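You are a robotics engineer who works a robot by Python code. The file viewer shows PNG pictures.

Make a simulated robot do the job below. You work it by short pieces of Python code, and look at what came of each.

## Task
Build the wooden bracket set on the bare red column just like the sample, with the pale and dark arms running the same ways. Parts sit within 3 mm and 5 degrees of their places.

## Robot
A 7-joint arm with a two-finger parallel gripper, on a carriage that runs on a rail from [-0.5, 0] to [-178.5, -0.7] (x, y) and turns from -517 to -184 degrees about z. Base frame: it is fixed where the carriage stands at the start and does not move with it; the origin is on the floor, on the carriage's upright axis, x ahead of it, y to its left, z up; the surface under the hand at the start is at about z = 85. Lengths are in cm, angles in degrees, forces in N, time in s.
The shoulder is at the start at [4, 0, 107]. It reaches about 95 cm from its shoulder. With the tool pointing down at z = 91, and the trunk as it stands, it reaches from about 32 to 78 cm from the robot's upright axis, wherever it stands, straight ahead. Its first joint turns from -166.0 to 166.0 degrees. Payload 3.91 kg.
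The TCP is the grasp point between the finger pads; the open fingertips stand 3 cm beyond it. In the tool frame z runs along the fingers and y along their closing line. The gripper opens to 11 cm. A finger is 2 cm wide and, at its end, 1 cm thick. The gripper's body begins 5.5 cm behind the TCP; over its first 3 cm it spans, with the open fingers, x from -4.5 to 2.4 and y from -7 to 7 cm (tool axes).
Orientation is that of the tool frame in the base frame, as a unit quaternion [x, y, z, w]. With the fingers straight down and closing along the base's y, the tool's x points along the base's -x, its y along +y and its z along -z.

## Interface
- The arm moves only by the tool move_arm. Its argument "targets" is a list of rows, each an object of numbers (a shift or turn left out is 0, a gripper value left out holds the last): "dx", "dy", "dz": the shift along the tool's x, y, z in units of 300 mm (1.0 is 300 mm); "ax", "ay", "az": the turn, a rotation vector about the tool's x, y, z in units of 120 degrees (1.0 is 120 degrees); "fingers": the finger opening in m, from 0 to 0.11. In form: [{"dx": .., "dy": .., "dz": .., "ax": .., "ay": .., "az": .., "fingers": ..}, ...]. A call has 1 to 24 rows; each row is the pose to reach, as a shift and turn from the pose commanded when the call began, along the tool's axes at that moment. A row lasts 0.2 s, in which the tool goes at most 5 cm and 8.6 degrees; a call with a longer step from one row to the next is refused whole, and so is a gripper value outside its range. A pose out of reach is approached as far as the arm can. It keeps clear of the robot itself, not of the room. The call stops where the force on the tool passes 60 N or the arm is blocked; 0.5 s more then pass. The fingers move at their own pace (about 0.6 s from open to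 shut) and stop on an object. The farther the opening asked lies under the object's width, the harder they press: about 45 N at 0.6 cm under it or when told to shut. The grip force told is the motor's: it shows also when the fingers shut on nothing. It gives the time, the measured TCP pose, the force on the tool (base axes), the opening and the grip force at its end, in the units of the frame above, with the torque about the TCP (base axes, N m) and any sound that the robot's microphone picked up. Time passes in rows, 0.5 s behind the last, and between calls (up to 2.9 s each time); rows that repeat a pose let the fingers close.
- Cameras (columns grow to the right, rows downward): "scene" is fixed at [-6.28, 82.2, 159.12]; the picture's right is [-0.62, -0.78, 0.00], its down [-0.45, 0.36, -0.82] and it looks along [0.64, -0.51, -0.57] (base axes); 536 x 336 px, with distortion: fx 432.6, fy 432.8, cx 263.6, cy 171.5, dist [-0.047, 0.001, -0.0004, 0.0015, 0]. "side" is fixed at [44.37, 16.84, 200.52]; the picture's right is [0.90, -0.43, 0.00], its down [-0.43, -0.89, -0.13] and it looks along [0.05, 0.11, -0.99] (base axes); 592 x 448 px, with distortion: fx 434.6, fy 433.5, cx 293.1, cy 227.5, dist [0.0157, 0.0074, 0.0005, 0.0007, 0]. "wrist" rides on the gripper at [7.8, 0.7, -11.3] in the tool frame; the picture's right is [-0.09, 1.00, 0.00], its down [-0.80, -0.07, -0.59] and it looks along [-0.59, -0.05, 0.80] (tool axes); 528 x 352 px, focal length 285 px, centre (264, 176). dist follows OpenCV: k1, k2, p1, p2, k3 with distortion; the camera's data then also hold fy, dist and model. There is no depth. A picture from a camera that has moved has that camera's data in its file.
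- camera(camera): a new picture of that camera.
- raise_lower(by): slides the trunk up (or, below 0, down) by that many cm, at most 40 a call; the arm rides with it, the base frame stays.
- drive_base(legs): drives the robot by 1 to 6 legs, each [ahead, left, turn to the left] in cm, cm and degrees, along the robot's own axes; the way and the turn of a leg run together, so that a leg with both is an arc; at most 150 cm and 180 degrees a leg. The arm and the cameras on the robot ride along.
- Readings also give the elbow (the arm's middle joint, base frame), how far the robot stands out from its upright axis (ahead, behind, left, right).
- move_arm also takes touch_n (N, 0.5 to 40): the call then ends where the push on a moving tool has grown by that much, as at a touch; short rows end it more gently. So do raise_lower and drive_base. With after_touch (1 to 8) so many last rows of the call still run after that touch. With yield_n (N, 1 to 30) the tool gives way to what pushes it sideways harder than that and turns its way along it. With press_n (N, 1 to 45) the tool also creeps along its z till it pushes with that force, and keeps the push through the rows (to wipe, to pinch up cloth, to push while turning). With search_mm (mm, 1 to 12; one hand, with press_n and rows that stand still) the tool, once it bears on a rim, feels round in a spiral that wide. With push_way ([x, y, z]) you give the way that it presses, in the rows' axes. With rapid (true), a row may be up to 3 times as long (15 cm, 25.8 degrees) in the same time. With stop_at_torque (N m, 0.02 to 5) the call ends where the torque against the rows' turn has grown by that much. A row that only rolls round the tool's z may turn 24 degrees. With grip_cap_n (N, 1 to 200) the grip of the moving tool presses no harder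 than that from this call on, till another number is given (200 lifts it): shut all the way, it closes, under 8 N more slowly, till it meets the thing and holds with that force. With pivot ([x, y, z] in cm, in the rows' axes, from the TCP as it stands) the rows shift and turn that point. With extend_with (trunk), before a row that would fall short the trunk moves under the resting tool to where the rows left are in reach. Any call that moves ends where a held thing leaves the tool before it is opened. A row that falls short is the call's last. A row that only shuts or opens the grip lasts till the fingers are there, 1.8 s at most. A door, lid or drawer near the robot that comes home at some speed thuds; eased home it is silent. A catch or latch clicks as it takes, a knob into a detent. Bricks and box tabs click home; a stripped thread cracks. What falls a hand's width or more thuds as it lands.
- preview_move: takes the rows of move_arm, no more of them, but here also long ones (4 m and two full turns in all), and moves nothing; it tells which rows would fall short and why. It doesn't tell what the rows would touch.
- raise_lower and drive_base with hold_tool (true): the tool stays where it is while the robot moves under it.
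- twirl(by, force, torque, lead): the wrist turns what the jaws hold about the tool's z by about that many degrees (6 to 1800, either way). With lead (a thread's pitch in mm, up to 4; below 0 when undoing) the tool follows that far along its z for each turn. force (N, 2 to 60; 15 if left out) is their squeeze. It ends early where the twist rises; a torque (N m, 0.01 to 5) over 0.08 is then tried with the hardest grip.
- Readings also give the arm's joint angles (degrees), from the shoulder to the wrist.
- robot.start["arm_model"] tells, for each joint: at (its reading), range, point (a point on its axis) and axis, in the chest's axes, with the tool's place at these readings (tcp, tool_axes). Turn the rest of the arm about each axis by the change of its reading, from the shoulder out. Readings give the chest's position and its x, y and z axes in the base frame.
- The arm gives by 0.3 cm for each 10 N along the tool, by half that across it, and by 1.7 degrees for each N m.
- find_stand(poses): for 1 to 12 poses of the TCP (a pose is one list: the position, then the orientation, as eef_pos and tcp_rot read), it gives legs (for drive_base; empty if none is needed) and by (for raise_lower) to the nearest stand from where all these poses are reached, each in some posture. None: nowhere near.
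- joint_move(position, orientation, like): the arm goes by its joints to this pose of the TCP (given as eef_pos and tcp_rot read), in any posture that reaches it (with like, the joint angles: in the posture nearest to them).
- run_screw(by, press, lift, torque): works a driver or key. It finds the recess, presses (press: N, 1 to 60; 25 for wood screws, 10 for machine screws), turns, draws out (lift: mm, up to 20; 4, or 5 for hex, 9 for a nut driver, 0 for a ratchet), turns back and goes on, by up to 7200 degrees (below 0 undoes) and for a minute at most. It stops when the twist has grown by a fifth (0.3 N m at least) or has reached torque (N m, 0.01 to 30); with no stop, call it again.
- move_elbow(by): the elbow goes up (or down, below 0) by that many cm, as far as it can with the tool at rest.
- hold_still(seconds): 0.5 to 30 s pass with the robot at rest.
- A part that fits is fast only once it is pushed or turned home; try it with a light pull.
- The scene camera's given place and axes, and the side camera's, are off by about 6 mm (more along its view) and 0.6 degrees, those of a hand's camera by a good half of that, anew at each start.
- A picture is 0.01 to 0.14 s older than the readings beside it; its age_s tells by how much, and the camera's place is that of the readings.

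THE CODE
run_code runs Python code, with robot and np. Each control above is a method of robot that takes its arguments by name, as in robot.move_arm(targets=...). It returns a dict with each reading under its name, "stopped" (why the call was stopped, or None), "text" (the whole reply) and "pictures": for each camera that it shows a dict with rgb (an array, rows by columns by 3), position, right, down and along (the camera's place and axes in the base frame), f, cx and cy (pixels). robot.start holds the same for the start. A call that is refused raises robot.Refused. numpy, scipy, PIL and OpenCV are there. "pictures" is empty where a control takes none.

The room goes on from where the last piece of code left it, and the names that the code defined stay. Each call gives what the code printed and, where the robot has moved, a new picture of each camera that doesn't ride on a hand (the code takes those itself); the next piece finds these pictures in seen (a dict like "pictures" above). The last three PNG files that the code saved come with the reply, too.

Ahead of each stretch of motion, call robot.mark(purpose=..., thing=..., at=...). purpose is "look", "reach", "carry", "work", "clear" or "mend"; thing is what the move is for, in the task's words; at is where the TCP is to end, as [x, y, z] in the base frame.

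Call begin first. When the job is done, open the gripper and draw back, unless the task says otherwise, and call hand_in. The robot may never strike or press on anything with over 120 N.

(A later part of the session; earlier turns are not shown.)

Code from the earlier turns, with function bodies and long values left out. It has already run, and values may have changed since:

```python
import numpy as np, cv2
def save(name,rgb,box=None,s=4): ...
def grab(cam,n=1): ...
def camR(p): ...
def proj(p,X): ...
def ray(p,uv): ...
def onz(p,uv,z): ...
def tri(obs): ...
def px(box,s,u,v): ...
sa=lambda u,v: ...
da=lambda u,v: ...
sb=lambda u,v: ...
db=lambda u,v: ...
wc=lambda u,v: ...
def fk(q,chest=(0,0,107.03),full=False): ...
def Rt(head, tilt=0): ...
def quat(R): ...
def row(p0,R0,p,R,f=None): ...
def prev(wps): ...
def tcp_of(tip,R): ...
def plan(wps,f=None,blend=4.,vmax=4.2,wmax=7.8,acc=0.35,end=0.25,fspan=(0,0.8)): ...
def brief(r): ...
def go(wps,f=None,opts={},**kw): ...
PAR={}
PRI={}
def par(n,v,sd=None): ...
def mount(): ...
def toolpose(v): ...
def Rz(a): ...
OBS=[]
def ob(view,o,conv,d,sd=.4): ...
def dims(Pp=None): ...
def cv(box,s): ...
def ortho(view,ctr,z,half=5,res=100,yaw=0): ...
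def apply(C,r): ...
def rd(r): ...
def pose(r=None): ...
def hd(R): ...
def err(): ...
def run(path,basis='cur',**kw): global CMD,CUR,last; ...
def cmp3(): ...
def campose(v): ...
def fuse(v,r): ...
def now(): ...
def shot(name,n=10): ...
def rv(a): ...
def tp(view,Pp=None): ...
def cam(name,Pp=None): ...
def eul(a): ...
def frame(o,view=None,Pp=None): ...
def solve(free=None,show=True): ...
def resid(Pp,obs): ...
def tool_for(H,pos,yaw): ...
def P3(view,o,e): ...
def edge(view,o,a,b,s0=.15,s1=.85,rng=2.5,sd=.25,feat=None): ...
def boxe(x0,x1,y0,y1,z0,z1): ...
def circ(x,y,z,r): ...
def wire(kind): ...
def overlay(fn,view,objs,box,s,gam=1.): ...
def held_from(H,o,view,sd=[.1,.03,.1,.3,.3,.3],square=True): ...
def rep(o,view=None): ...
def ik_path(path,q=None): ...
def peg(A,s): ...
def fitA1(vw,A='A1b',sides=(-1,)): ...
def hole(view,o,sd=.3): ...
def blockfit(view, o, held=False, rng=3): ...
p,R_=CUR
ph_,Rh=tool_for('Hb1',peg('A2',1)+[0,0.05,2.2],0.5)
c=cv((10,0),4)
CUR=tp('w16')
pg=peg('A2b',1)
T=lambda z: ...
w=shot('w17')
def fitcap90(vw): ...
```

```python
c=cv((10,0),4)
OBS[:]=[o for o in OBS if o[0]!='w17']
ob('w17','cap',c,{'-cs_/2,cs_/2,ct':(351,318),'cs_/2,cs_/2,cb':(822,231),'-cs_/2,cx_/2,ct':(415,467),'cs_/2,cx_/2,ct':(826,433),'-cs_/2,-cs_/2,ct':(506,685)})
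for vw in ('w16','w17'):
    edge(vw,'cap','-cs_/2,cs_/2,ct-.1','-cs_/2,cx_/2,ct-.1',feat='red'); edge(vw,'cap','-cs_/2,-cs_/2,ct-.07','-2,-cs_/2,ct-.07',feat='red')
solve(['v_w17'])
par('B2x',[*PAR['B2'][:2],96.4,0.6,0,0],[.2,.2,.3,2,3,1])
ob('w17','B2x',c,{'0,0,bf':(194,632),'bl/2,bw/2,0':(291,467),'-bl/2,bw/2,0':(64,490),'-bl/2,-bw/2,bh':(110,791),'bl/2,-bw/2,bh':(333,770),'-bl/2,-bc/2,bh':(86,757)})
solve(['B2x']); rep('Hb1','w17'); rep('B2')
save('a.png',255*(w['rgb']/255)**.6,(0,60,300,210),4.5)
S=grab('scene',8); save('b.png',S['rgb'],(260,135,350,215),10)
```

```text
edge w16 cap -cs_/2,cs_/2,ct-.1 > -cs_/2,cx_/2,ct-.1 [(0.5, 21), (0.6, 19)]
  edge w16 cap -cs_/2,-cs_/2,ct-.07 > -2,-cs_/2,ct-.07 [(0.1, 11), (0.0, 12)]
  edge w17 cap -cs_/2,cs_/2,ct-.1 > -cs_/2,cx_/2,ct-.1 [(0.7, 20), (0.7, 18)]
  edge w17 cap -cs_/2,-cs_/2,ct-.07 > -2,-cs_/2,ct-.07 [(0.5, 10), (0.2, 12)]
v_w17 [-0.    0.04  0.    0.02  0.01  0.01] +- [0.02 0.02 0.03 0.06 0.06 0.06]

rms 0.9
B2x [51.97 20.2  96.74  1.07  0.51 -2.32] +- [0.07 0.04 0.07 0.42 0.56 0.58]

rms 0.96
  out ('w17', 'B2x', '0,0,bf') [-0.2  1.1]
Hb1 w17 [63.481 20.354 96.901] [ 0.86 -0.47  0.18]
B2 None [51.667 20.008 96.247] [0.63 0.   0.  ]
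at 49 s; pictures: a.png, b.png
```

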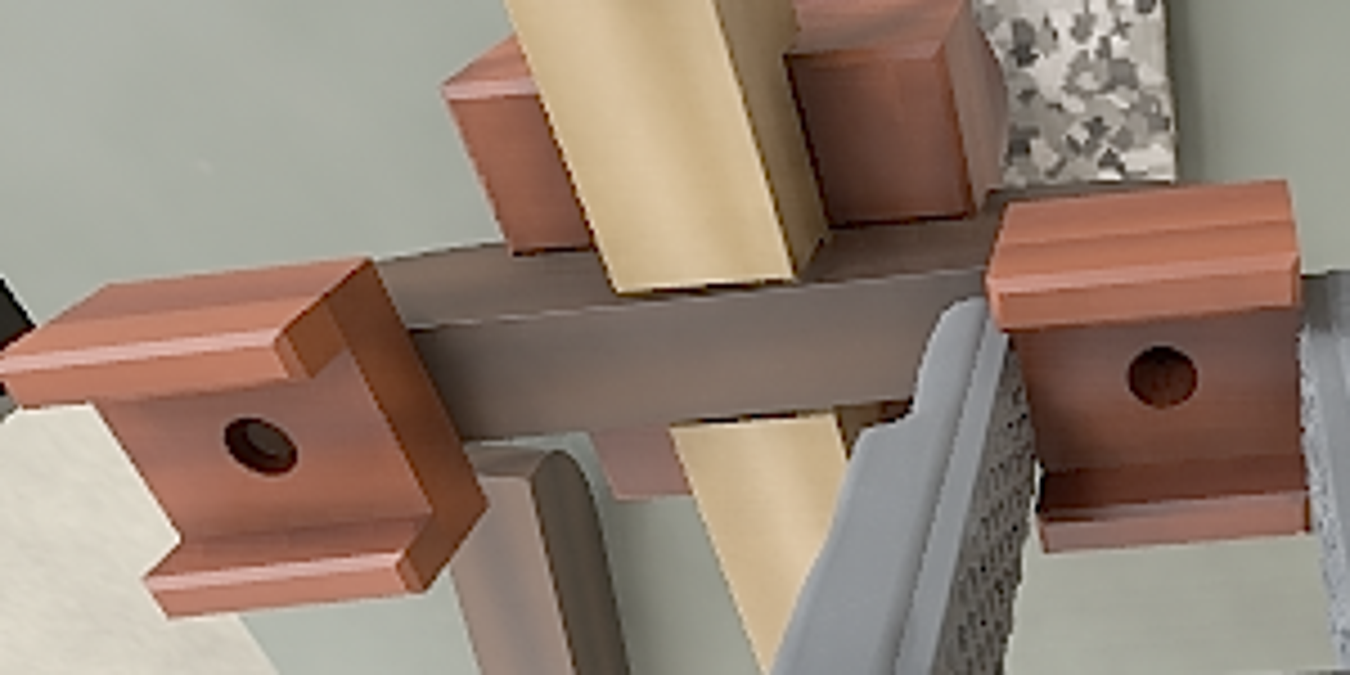

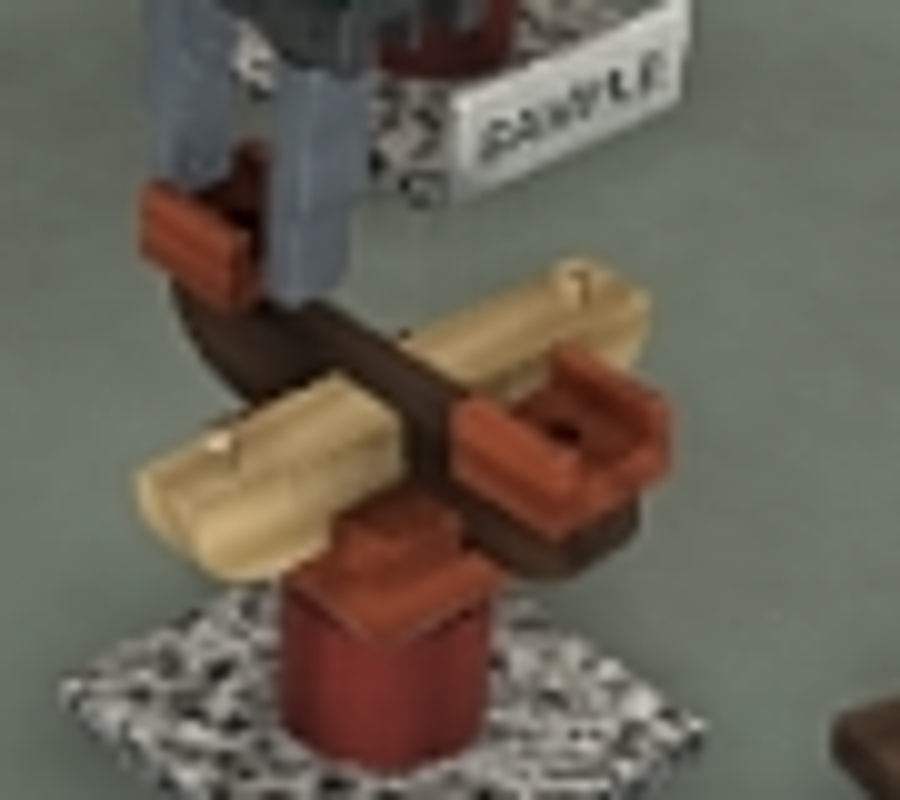

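```python
CUR=tp('w17'); p,R_=CUR
run([(p+d,R_,None) for d in ([-.08,-.04,0],[-.14,-.07,-.08],[-.14,-.07,-.25],[-.14,-.07,-.42],[-.14,-.07,-.52])],touch_n=4)
w=shot('w18')
def fitcap90(vw):
    edge(vw,'cap','-cs_/2,cs_/2,ct-.1','-cs_/2,cx_/2,ct-.1',feat='red',rng=4); edge(vw,'cap','-cs_/2,-cs_/2,ct-.07','-2,-cs_/2,ct-.07',feat='red',rng=4)
fitcap90('w18'); solve(['v_w18']); rep('Hb1','w18')
overlay('a.png','w18',[('Hb1','b'),('A2b','sd'),('A1c','sp'),('B2','b')],(10,0,330,235),4,.8)
save('b.png',255*(w['rgb']/255)**.55,(205,90,315,205),8)
```

```text
t 50.2 pos [63.29 20.13 99.74] head 90.49 z [ 0.0071 -0.0014 -1.    ] F [0.5, -1.6, 1.0] T [0.0, 0.02, 0.05] open 3.32 23.0 q [-39.0, 47.0, -35.4, 73.4, 27.1, 67.5, 91.7] elbow [28.62, 17.29, 130.71] chest 106.99 STOP None
   joints allow a turn about the tool's z of [90.0, -310.0]
  est [63.23 20.18 99.71] head 90.55 z [ 0.0065 -0.0008 -1.    ] | err vs cmd [-0.1   0.04  0.03] [ 0.03 -0.01 -0.05]
  edge w18 cap -cs_/2,cs_/2,ct-.1 > -cs_/2,cx_/2,ct-.1 [(0.7, 20), (0.9, 18)]
  edge w18 cap -cs_/2,-cs_/2,ct-.07 > -2,-cs_/2,ct-.07 [(0.3, 10), (0.5, 12)]
v_w18 [ 0.03  0.01 -0.03  0.   -0.01 -0.  ] +- [0.02 0.03 0.03 0.06 0.06 0.06]

rms 0.31
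Hb1 w18 [63.279 20.306 96.381] [ 0.79 -0.5   0.19]
at 50 s; pictures: scene, side, a.png, b.png
```

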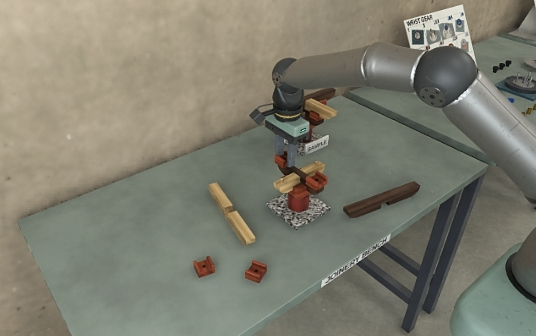

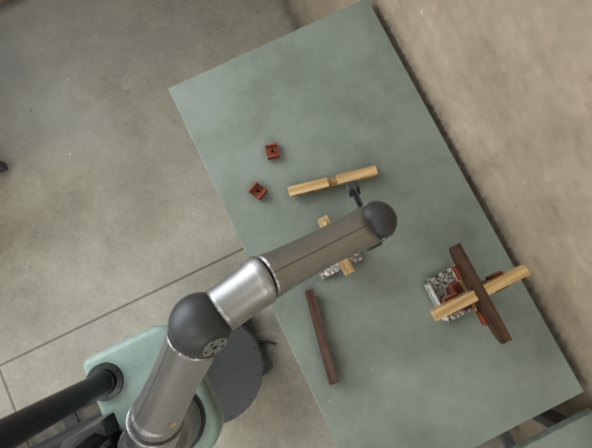

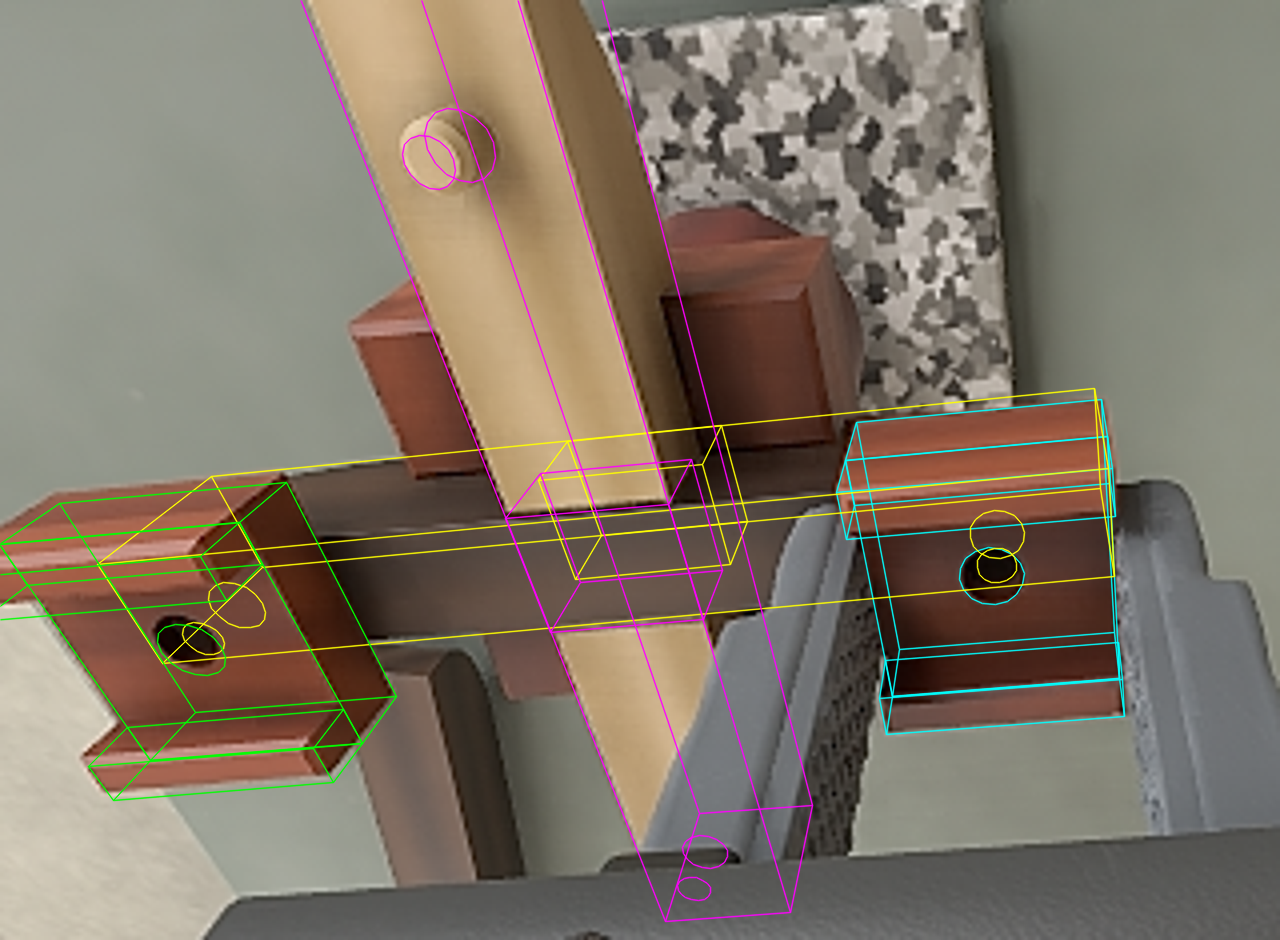

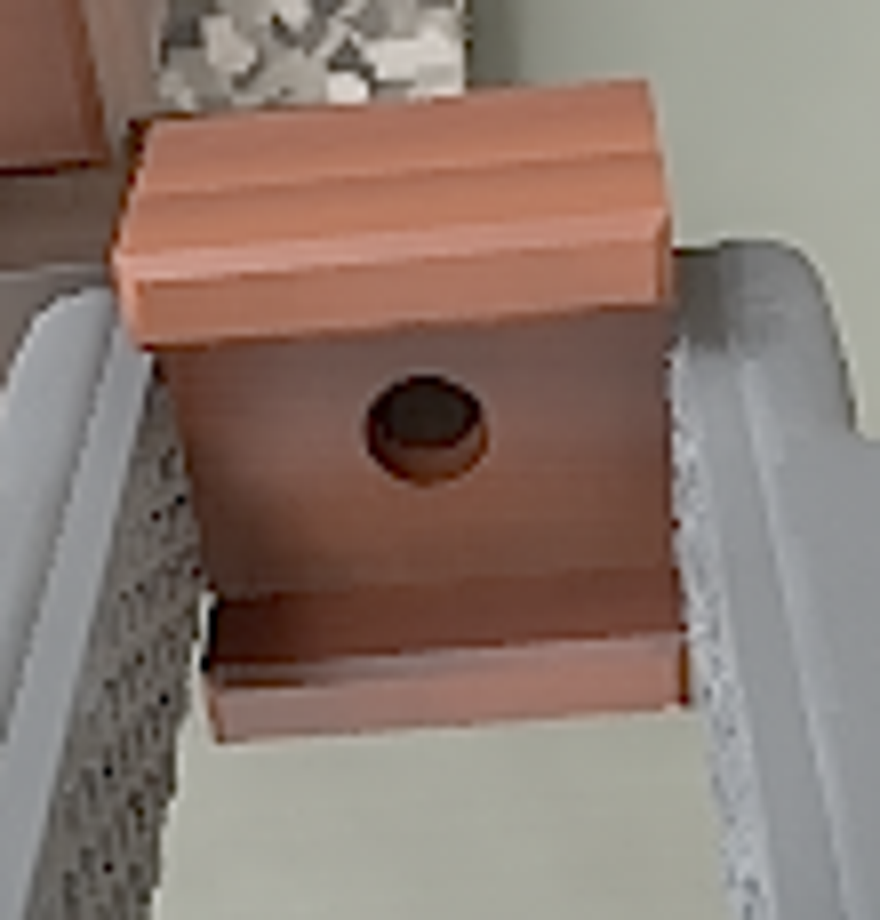

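```python
CUR=tp('w18'); p,R_=CUR; CMD=CUR
par('B1',[63.3,20.29,0.8,96.39],[.1,.1,2,.02])
robot.mark(purpose='clear',thing='second small block',at=(p+[0,0,4.5]).round(1).tolist())
run([(p+[0,0,.05],R_,4.8)]+plan([(p+[0,0,4.5],R_)],acc=.4,end=.5))
print(PAR['b4'],PAR['b3'])
t,Ro=frame('b4'); Rg=Rt(PAR['b4'][2]+90); g=t+[0,0,3.38]
robot.mark(purpose='reach',thing='third small block',at=g.round(1).tolist())
run(plan([(g+[2,-3,15],Rt(110)),(g+[0,0,5],Rg),(g,Rg)],f=5.4,blend=[7,2],end=.18)+[(g,Rg,5.4),(g,Rg,0)])
w=shot('w19'); held_from('Hb4','b4','w19',[.2,.04,.05,.4,.2,.2],square=False)
PAR['Hb4'][1]=0; PAR['Hb4'][3]=-90; PRI['Hb4'][0][:]=PAR['Hb4']
blockfit('w19','Hb4',rng=4); solve(['Hb4']); rep('Hb4','w19')
overlay('a.png','w19',[('Hb4','b')],(190,80,330,200),8,.8)
```

```text
t 51.8 pos [ 63.18  20.14 104.28] head 90.65 z [ 0.0071 -0.0014 -1.    ] F [-0.2, -0.3, 0.3] T [-0.01, 0.01, 0.0] open 4.74 0.1 q [-38.9, 44.7, -36.1, 70.0, 25.5, 72.8, 93.0] elbow [27.96, 16.09, 132.12] chest 106.99 STOP None
   joints allow a turn about the tool's z of [90.0, -300.0]
  est [ 63.26  20.17 104.24] head 90.62 z [ 0.0063 -0.0015 -1.    ] | err vs cmd [-0.01 -0.02  0.05] [-0.04  0.03  0.08]
[46.47089675 42.54455324 24.56258955] [ 54.64684532  50.84473192 -11.85484011]
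t 56.1 pos [46.33 42.42 88.27] head 114.65 z [-0.0022 -0.0034 -1.    ] F [0.2, 0.6, -0.5] T [0.02, -0.02, 0.02] open 3.36 21.5 q [-61.4, 50.5, -25.6, 83.9, 25.1, 51.5, 93.4] elbow [20.18, 26.69, 128.53] chest 107.03 STOP None
   mean force [0.13, 0.0, -0.03]
   joints allow a turn about the tool's z of [100.0, -320.0]
  est [46.37 42.45 88.3 ] head 114.73 z [-0.0019 -0.0033 -1.    ] | err vs cmd [-0.14 -0.15  0.1 ] [-0.23  0.14  0.24]
in hand [0.05 0.14 3.44] [-90.17  -0.18   0.13]
  hole [ 0.97  0.   -0.4 ]
  edge w19 Hb4 -bl/2,1*bw/2,0 > bl/2,1*bw/2,0 [(-0.3, 20), (-0.4, 20)]
  edge w19 Hb4 -bl/2,-1*bw/2,bh-.07 > bl/2,-1*bw/2,bh-.07 [(0.1, 18), (0.2, 19)]
  edge w19 Hb4 -1*bl/2,1*bw/2,bh-.07 > -1*bl/2,1*bc/2,bh-.07 [(0.5, 23), (0.4, 22)]
  edge w19 Hb4 1*bl/2,1*bw/2,bh-.07 > 1*bl/2,1*bc/2,bh-.07 [(-0.5, 19), (-0.3, 15)]
Hb4 [  0.1    0.     3.37 -89.98  -0.17   0.13] +- [0.02 0.01 0.03 0.32 0.19 0.2 ]

rms 0.41
Hb4 w19 [46.329 42.531 84.936] [24.75  0.01  0.  ]
at 56 s; pictures: scene, side, a.png
```

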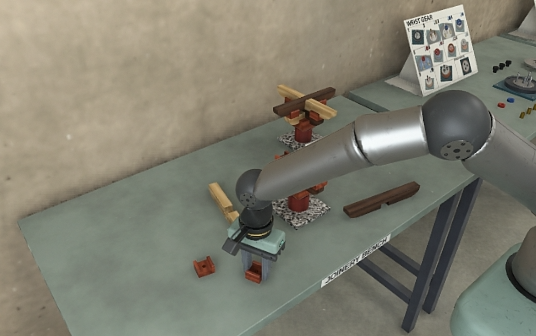

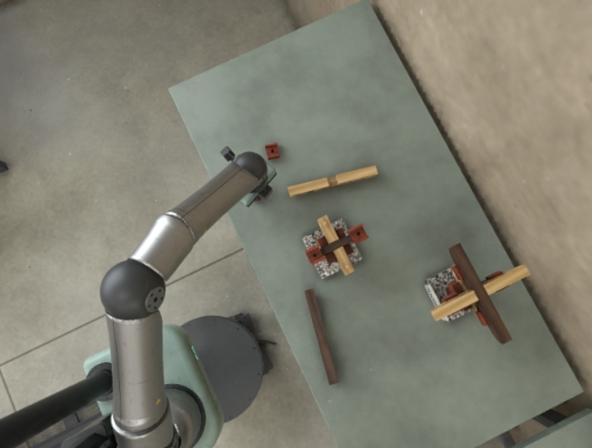

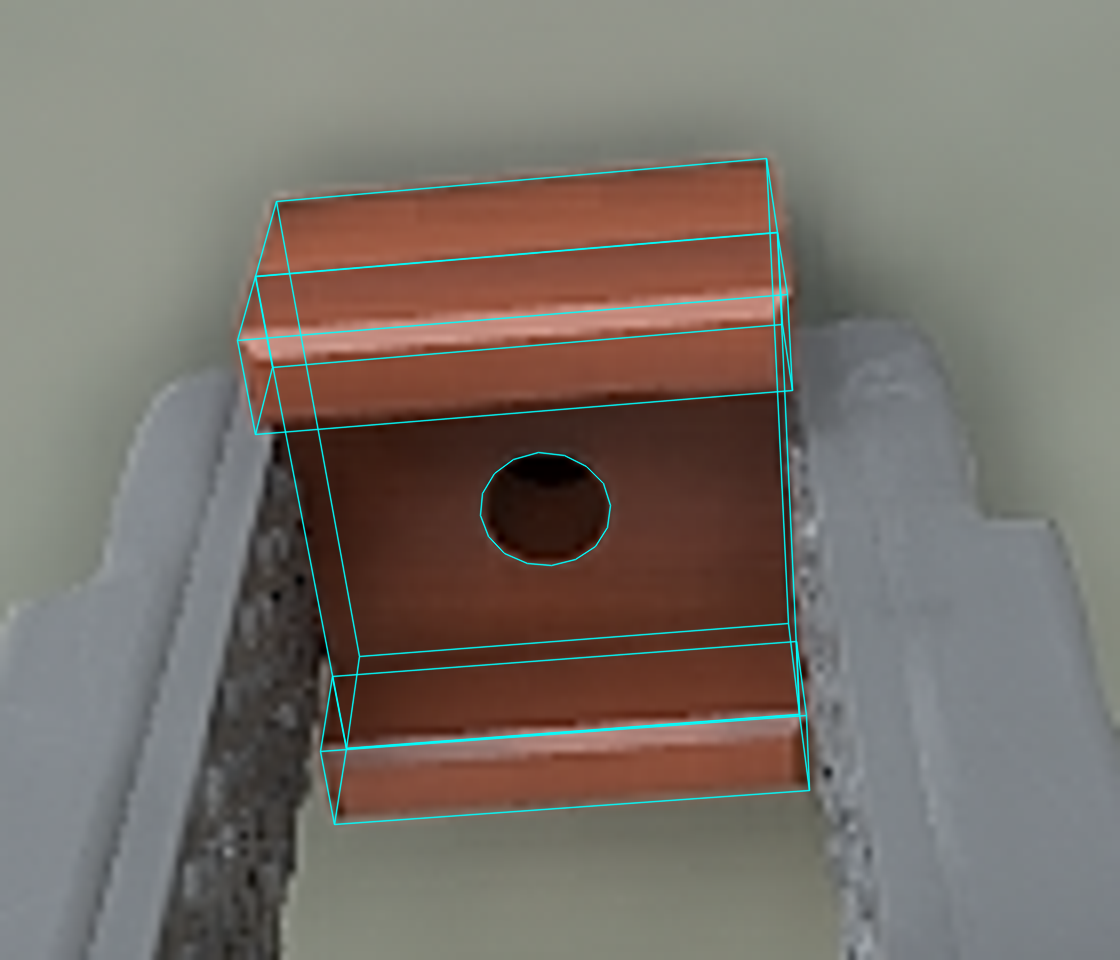

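```python
CUR=tp('w19'); p,R_=CUR
ph_,Rh=tool_for('Hb4',peg('A1c',-1)+[0,0.03,1.7],90.3); print(ph_,hd(Rh))
robot.mark(purpose='carry',thing='third small block',at=(ph_-[0,0,1.7]).round(1).tolist())
go([([p[0]+2,p[1]-4,105],Rt(135)),([ph_[0],ph_[1],105.5],Rh),(ph_,Rh)],blend=[7,2],end=.18,opts=dict(basis='cmd'))
ALL=[('A2b','sd'),('A1c','sp'),('B2','b'),('B1','b')]
w=shot('w20'); overlay('a.png','w20',[('Hb4','b')]+ALL,(190,0,528,235),3.8,.8); save('b.png',255*(w['rgb']/255)**.75,(190,0,528,235),3.8)
```

```text
[ 57.65142317  14.4564691  101.47072276] -179.71881935340483
14 rows
t 59.3 pos [ 57.62  14.56 101.58] head -179.66 z [-0.004 -0.004 -1.   ] F [0.1, 0.0, -0.4] T [-0.01, -0.02, 0.01] open 3.36 21.4 q [-28.5, 32.4, -18.7, 90.2, 11.3, 59.5, 6.4] elbow [25.03, 9.86, 137.19] chest 106.99 STOP None
   joints allow a turn about the tool's z of [200.0, -230.0]
  est [ 57.59  14.58 101.53] head -179.68 z [-0.0034 -0.0036 -1.    ] | err vs cmd [-0.06  0.12  0.06] [-0.04  0.32  0.03]
at 59 s; pictures: scene, side, a.png, b.png
```

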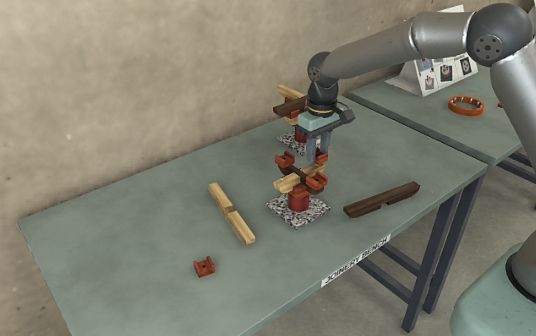

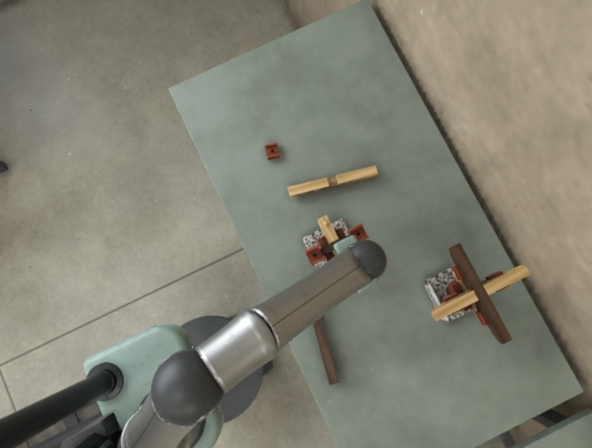

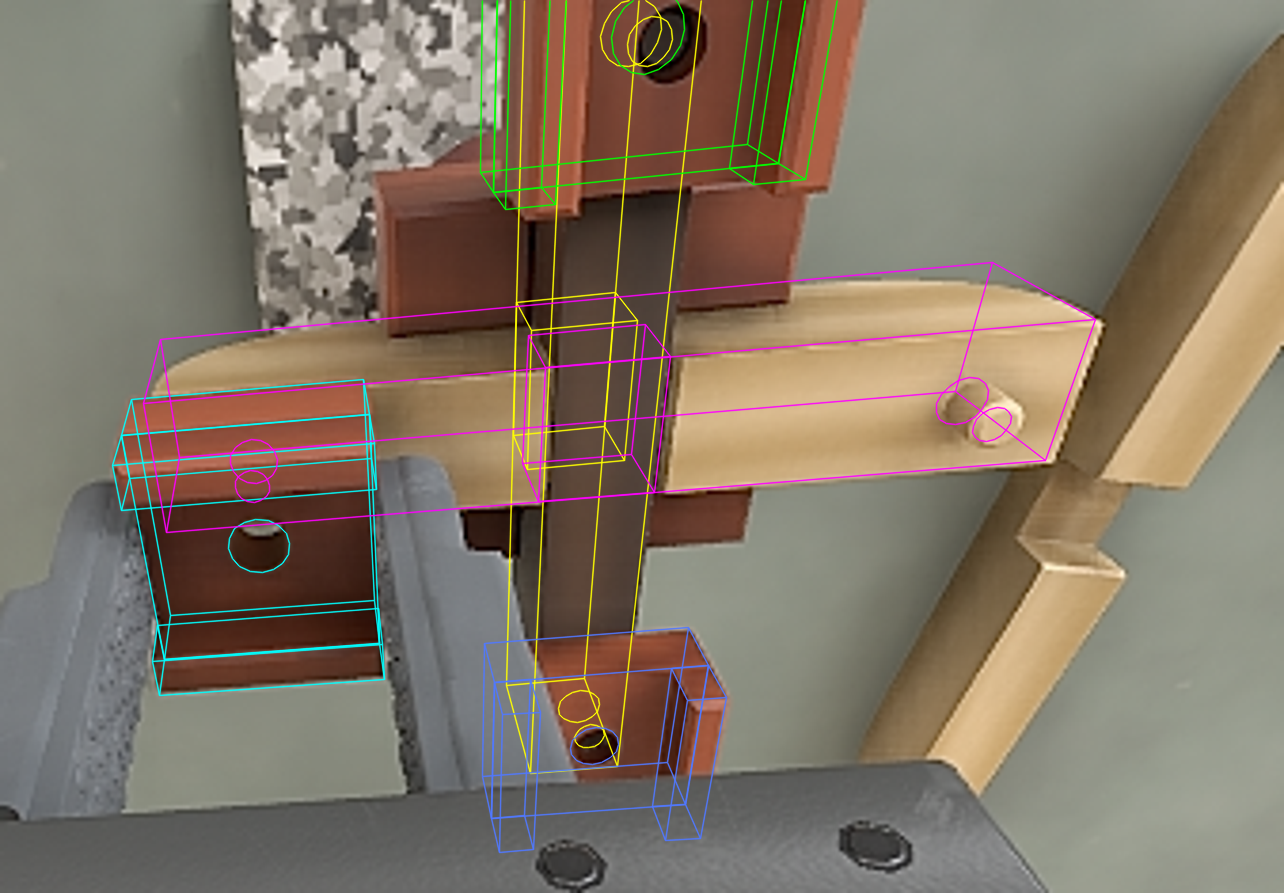

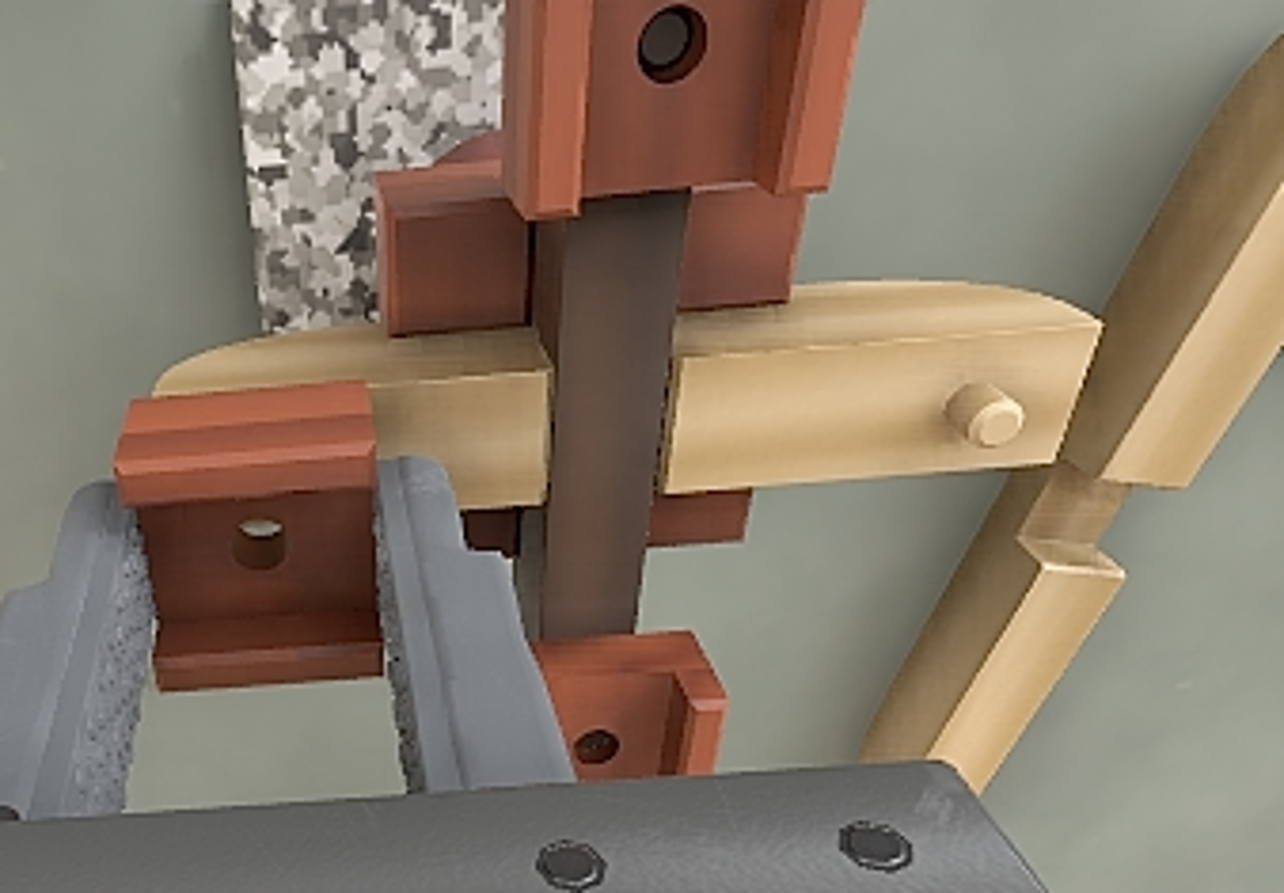

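```python
c=cv((190,0),3.8)
par('A1d',[57.53,20.24,90.3,93.38],[.05,.08,.5,.02]); par('A2d',[57.54,20.22,0.5,93.38],[.05,.08,.6,.02]); par('B2d',[51.76,20.17,0.6,96.39],[.1,.1,2,.02])
ob('w20','cap',c,{'-cs_/2,-cs_/2,cb':(374,173),'-cc/2,-cs_/2,ct':(386,339),'-cc/2,cs_/2,ct':(790,302),'cs_/2,cs_/2,ct':(747,541)})
ob('w20','A1d',c,{'Ls/2,w/2,h':(1104,323),'Ls/2,-w/2,h':(1053,465),'po,0,h+ph':(998,427),'nw/2,w/2,h':(677,358),'nw/2,-w/2,h':(661,495),'-nw/2,w/2,h':(551,370),'-nw/2,-w/2,h':(544,505)})
ob('w20','B2d',c,{'0,0,bf':(672,43),'bl/2,-bw/2,bh':(525,222),'bl/2,-bc/2,bh':(580,216),'bl/2,bc/2,bh':(775,196),'bl/2,bw/2,bh':(830,191)})
ob('w20','B1',c,{'0,0,bf':(597,746),'-bl/2,bw/2,0':(692,630),'-bl/2,bw/2,bh':(729,703),'-bl/2,bc/2,bh':(692,706)})
ob('w20','lp',c,{'-nl/2,w/2,h':(1187,489),'-nl/2,-w/2,h':(1101,482),'nl/2,w/2,h':(1126,573),'nl/2,-w/2,h':(1043,566),'nl/2,-w/2,h/2':(1019,538)},.5)
edge('w20','A2d','3.6,wd/2,h','2.2,wd/2,h',rng=3.5); edge('w20','A2d','-1,-wd/2,h','1,-wd/2,h',rng=2)
edge('w20','B2d','.2,bw/2,bh-.07','bl/2,bw/2,bh-.07',feat='red',rng=3.5); edge('w20','B1','-bl/2,bw/2,bh-.07','0,bw/2,bh-.07',feat='red',rng=3.5)
solve(['v_w20','A1d','A2d','B2d','B1','lp']); rep('Hb4','w20'); print(peg('A1d',-1))
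```

```text
edge w20 A2d 3.6,wd/2,h > 2.2,wd/2,h [(0.8, 108), (0.8, 102)]
  edge w20 A2d -1,-wd/2,h > 1,-wd/2,h [(0.4, 74), (-0.2, 64)]
  edge w20 B2d .2,bw/2,bh-.07 > bl/2,bw/2,bh-.07 [(-2.9, 28), (-2.7, 28)]
  edge w20 B1 -bl/2,bw/2,bh-.07 > 0,bw/2,bh-.07 [(-1.2, 27), (-1.0, 26)]
v_w20 [ 0.02 -0.05 -0.07 -0.05 -0.04 -0.09] +- [0.02 0.02 0.03 0.06 0.06 0.06]
A1d [57.57 20.23 90.23 93.39] +- [0.02 0.02 0.16 0.02]
A2d [57.54 20.15  1.28 93.38] +- [0.05 0.02 0.33 0.02]
B2d [51.81 20.21  0.46 96.4 ] +- [0.02 0.02 0.3  0.02]
B1 [63.34 20.25 -0.3  96.39] +- [0.03 0.02 0.79 0.02]
lp [ 65.44  36.14 -11.33] +- [0.02 0.02 0.12]

rms 0.8
Hb4 w20 [57.506 14.513 98.092] [90.25  0.08  0.28]
[57.59245011 14.4467778  96.40011007]
at 59 s; pictures: none, as the robot has not moved
```

```python
def lower(H,view,dxy,zs,ztop,**kw):
    global CUR
    CUR=tp(view); p,R_=CUR; z0=frame(H,view)[0][2]
    return run([(p+[dxy[0],dxy[1],ztop+z-z0],R_,None) for z in zs],**kw)
lower('Hb4','w20',(.05,-.08),(1.45,1.2,.98,.76,.54,.32,.12,-.03,-.1),96.39,touch_n=3.5)
w=shot('w21')
def fitcap180(vw):
    edge(vw,'cap','-cs_/2,-cs_/2,ct-.1','-cc/2,-cs_/2,ct-.1',feat='red',rng=4); edge(vw,'cap','cs_/2,cs_/2,ct-.07','cs_/2,1.8,ct-.07',feat='red',rng=4)
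fitcap180('w21'); solve(['v_w21']); rep('Hb4','w21')
ALL=[('A2d','sd'),('A1d','sp'),('B2d','b'),('B1','b')]
overlay('a.png','w21',[('Hb4','b')]+ALL,(190,0,528,235),3.8,.8)
save('b.png',255*(w['rgb']/255)**.55,(205,90,315,205),6)
```

```text
t 61.4 pos [57.57 14.26 99.8 ] head -179.77 z [ 0.004  0.    -1.   ] F [1.8, -0.6, 0.6] T [0.01, -0.07, -0.02] open 3.36 21.3 q [-28.1, 33.4, -18.3, 91.5, 11.7, 56.9, 5.9] elbow [25.52, 10.16, 136.59] chest 106.99 STOP None
   joints allow a turn about the tool's z of [200.0, -230.0]
  est [57.51 14.24 99.78] head -179.73 z [ 0.002  -0.0022 -1.    ] | err vs cmd [-0.2  -0.14  0.11] [ 0.04  0.01 -0.01]
  edge w21 cap -cs_/2,-cs_/2,ct-.1 > -cc/2,-cs_/2,ct-.1 [(4.0, 5), (4.0, 7)]
  edge w21 cap cs_/2,cs_/2,ct-.07 > cs_/2,1.8,ct-.07 [(0.2, 15), (0.2, 13)]
v_w21 [ 0.01  0.    0.01  0.   -0.   -0.  ] +- [0.03 0.04 0.03 0.06 0.06 0.06]

rms 0.05
Hb4 w21 [57.431 14.236 96.418] [90.29 -0.04  0.01]
at 61 s; pictures: scene, side, a.png, b.png
```

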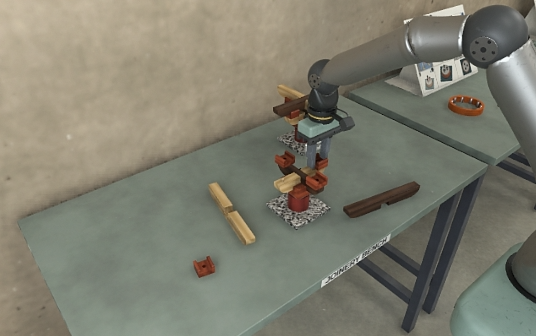

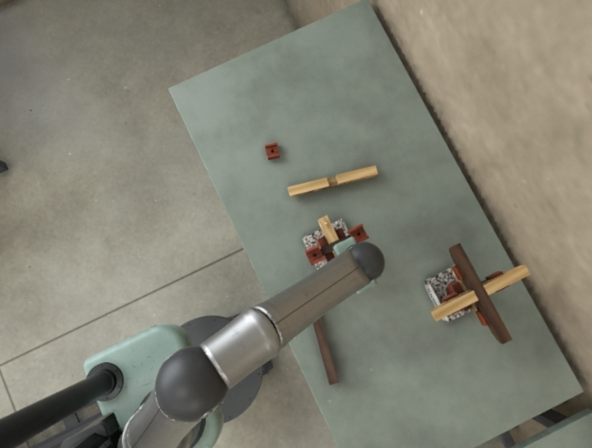

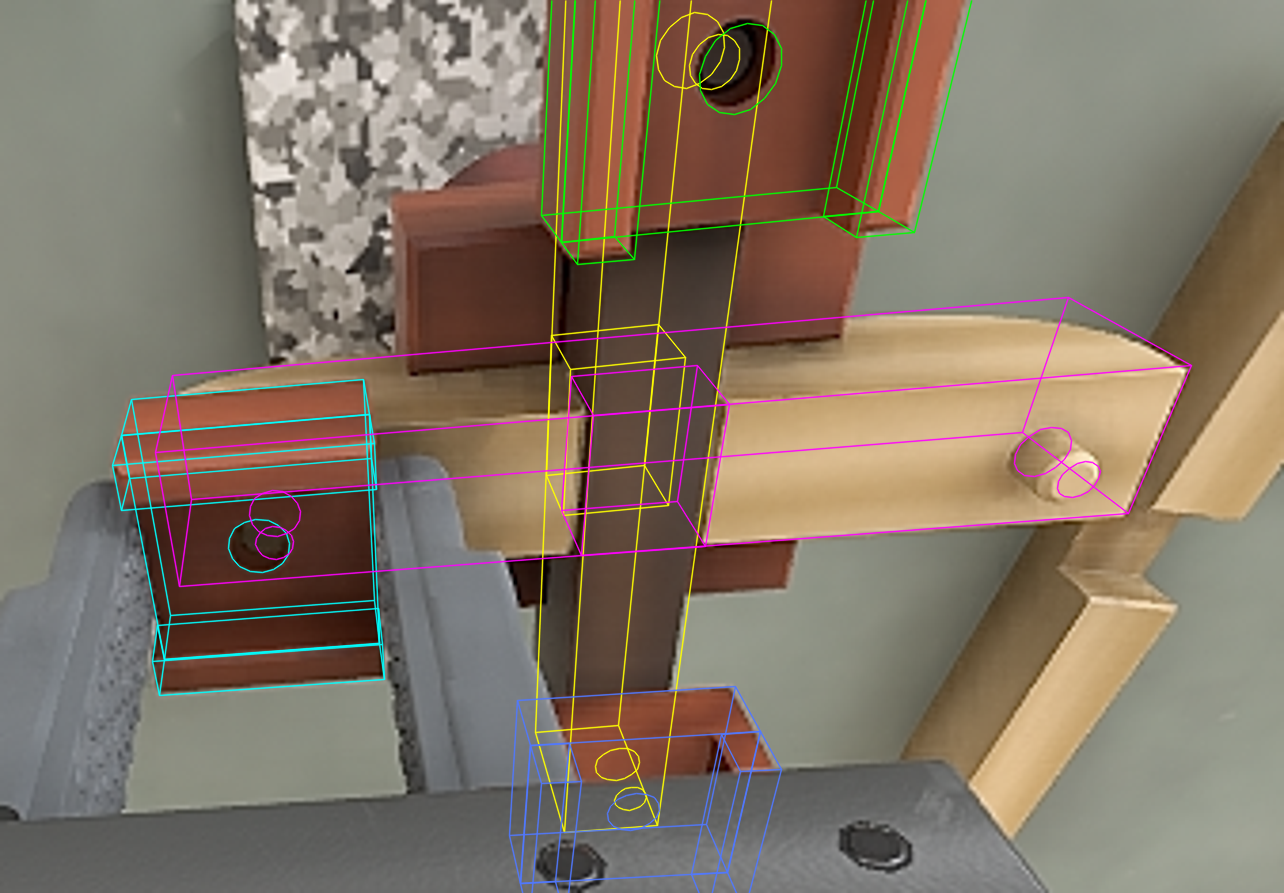

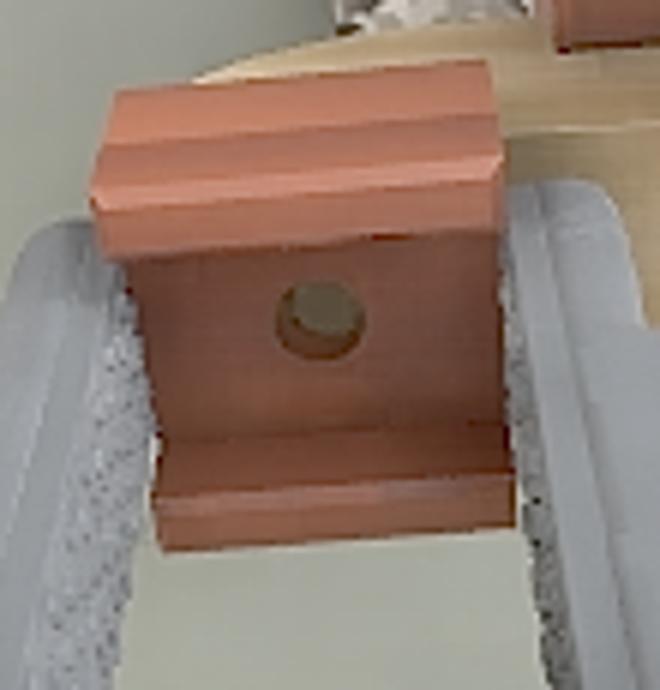

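```python
CUR=tp('w21'); p,R_=CUR
par('B4',[57.52,14.35,90.3,96.39],[.1,.1,2,.02])
robot.mark(purpose='clear',thing='third small block',at=(p+[0,0,4.5]).round(1).tolist())
run([(p+[0,0,.05],R_,4.8)]+plan([(p+[0,0,4.5],R_)],acc=.4,end=.5))
t,Ro=frame('b3'); Rg=Rt(PAR['b3'][2]+180); g=t+[0,0,3.6]
robot.mark(purpose='reach',thing='fourth small block',at=g.round(1).tolist())
pth=plan([(g+[0,-4,15],Rt(170)),(g+[0,0,5],Rg),(g,Rg)],f=5.8,blend=[7,2],end=.18)
if 'every row' in prev([x[:2] for x in pth])['text']:
    run(pth+[(g,Rg,5.8),(g,Rg,0)],basis='cmd')
    w=shot('w22'); held_from('Hb3','b3','w22',[.2,.04,.05,.4,.2,.2],square=False)
    PAR['Hb3'][1]=0; PAR['Hb3'][3]=180; PRI['Hb3'][0][:]=PAR['Hb3']
    blockfit('w22','Hb3',rng=4); solve(['Hb3']); rep('Hb3','w22')
    overlay('a.png','w22',[('Hb3','b')],(190,80,330,200),8,.8)
```

```text
t 62.9 pos [ 57.76  14.2  104.01] head -179.77 z [ 0.004  0.    -1.   ] F [1.0, 0.5, 0.8] T [0.01, 0.0, 0.03] open 4.85 0.1 q [-28.2, 30.6, -18.7, 88.7, 10.5, 62.4, 6.8] elbow [24.08, 9.54, 137.76] chest 106.99 STOP None
   joints allow a turn about the tool's z of [200.0, -230.0]
  est [ 57.65  14.2  104.03] head -179.73 z [ 0.0015 -0.002  -1.    ] | err vs cmd [-0.06 -0.18 -0.14] [ 0.05  0.04 -0.01]
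every row is in reach
t 67.6 pos [54.38 50.99 88.53] head 168.07 z [-0.0024 -0.0038 -1.    ] F [-1.1, 0.1, -0.1] T [-0.02, 0.0, 0.0] open 3.75 21.6 q [-50.3, 68.7, -14.8, 41.8, 14.6, 71.0, 51.8] elbow [28.08, 27.67, 117.31] chest 107.01 STOP None
   mean force [0.01, 0.12, 0.26]
   joints allow a turn about the tool's z of [130.0, -240.0]
  est [54.37 50.99 88.55] head 168.12 z [-0.0032 -0.0027 -1.    ] | err vs cmd [-0.28  0.14  0.08] [-0.15  0.18 -0.02]
in hand [-0.31 -0.07  3.68] [-179.98   -0.15    0.19]
  hole [ 1.03  0.2  -0.8 ]
  edge w22 Hb3 -1*bl/2,-bw/2,0 > -1*bl/2,bw/2,0 [(-1.2, 18), (-1.1, 18)]
  edge w22 Hb3 1*bl/2,-bc/2,bf > 1*bl/2,bc/2,bf [(-0.5, 16), (-0.6, 17)]
  edge w22 Hb3 -1*bl/2,-1*bw/2,bh-.07 > 1*bl/2,-1*bw/2,bh-.07 [(-1.0, 14), (-1.0, 12)]
  edge w22 Hb3 -1*bl/2,1*bw/2,bh-.07 > 1*bl/2,1*bw/2,bh-.07 [(1.0, 11), (1.4, 11)]
Hb3 [ -0.3    0.     3.78 179.98  -0.2    0.26] +- [0.03 0.01 0.05 0.36 0.2  0.2 ]

rms 1.84
  out ('w22', 'Hb3', '(-1*bl/2)*0.7250+(1*bl/2)*0.2750,-1*bw/2,bh-.07') [0.6 0. ]
  out ('w22', 'Hb3', '(-1*bl/2)*0.2750+(1*bl/2)*0.7250,-1*bw/2,bh-.07') [0.7 0. ]
  out ('w22', 'Hb3', '(-1*bl/2)*0.7250+(1*bl/2)*0.2750,1*bw/2,bh-.07') [-0.8  0. ]
  out ('w22', 'Hb3', '(-1*bl/2)*0.2750+(1*bl/2)*0.7250,1*bw/2,bh-.07') [-1.2  0. ]
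Hb3 w22 [54.658 50.915 84.772] [-11.9   -0.06   0.07]
at 68 s; pictures: scene, side, a.png
```

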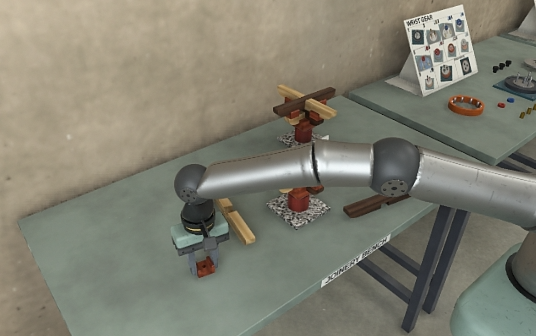

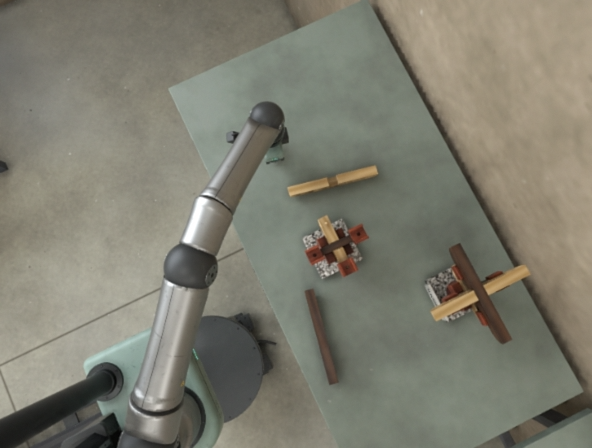

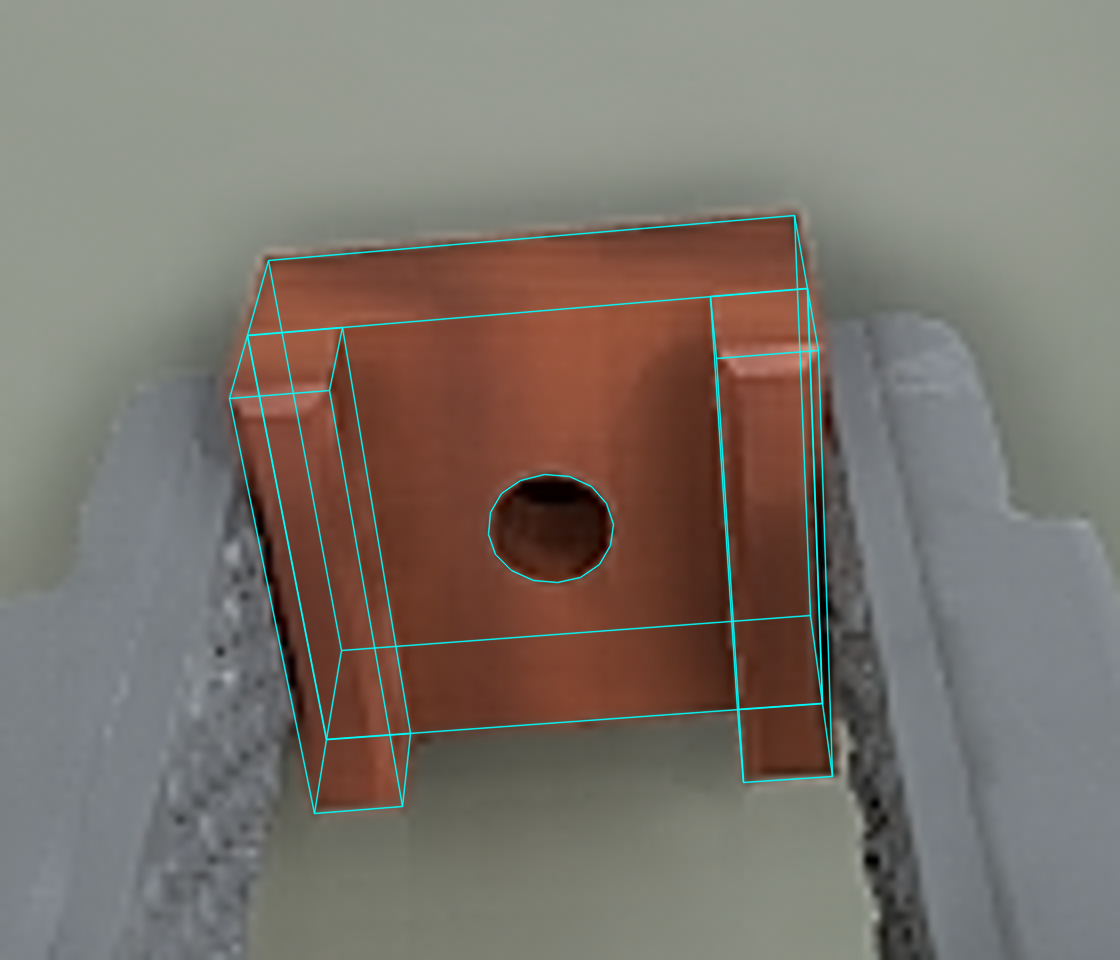

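```python
OBS[:]=[o for o in OBS if not(o[1]=='Hb3' and 'bh-.07' in o[2])]
solve(['Hb3']); rep('Hb3','w22')
CUR=tp('w22'); p,R_=CUR
par('A1e',[57.54,20.17,90.0,93.38],[.05,.08,.5,.02])
ph_,Rh=tool_for('Hb3',peg('A1e',1)+[0,0,1.7],-90+.2); print(ph_,hd(Rh))
robot.mark(purpose='carry',thing='fourth small block',at=(ph_-[0,0,1.7]).round(1).tolist())
go([([p[0],p[1]-5,104],Rt(140)),([ph_[0],ph_[1],105.5],Rh),(ph_,Rh)],blend=[7,2],end=.18,opts=dict(basis='cmd'))
ALL=[('A2d','sd'),('A1e','sp'),('B2d','b'),('B1','b')]
w=shot('w23'); overlay('a.png','w23',[('Hb3','b'),('cap','cap')]+ALL,(100,30,420,235),4,.8); save('b.png',255*(w['rgb']/255)**.75,(100,30,420,235),4)
```

```text
Hb3 [ -0.23   0.02   3.64 179.98  -0.17   0.18] +- [0.02 0.02 0.04 0.36 0.2  0.2 ]

rms 0.36
Hb3 w22 [54.588 50.947 84.909] [-11.9   -0.02  -0.01]
[ 57.53403733  26.16981365 101.73688977] 90.2197772287465
15 rows
t 71.1 pos [ 57.44  26.15 101.8 ] head 90.49 z [-0.0085 -0.     -1.    ] F [0.9, 0.5, -0.5] T [0.0, 0.02, -0.04] open 3.75 21.5 q [-47.9, 41.3, -35.2, 79.9, 24.7, 66.8, 99.1] elbow [24.04, 18.98, 133.4] chest 106.96 STOP None
   joints allow a turn about the tool's z of [90.0, -320.0]
  est [ 57.45  26.2  101.73] head 90.51 z [-0.0071  0.0016 -1.    ] | err vs cmd [-0.08  0.03 -0.01] [-0.08  0.23  0.29]
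at 71 s; pictures: scene, side, a.png, b.png
```

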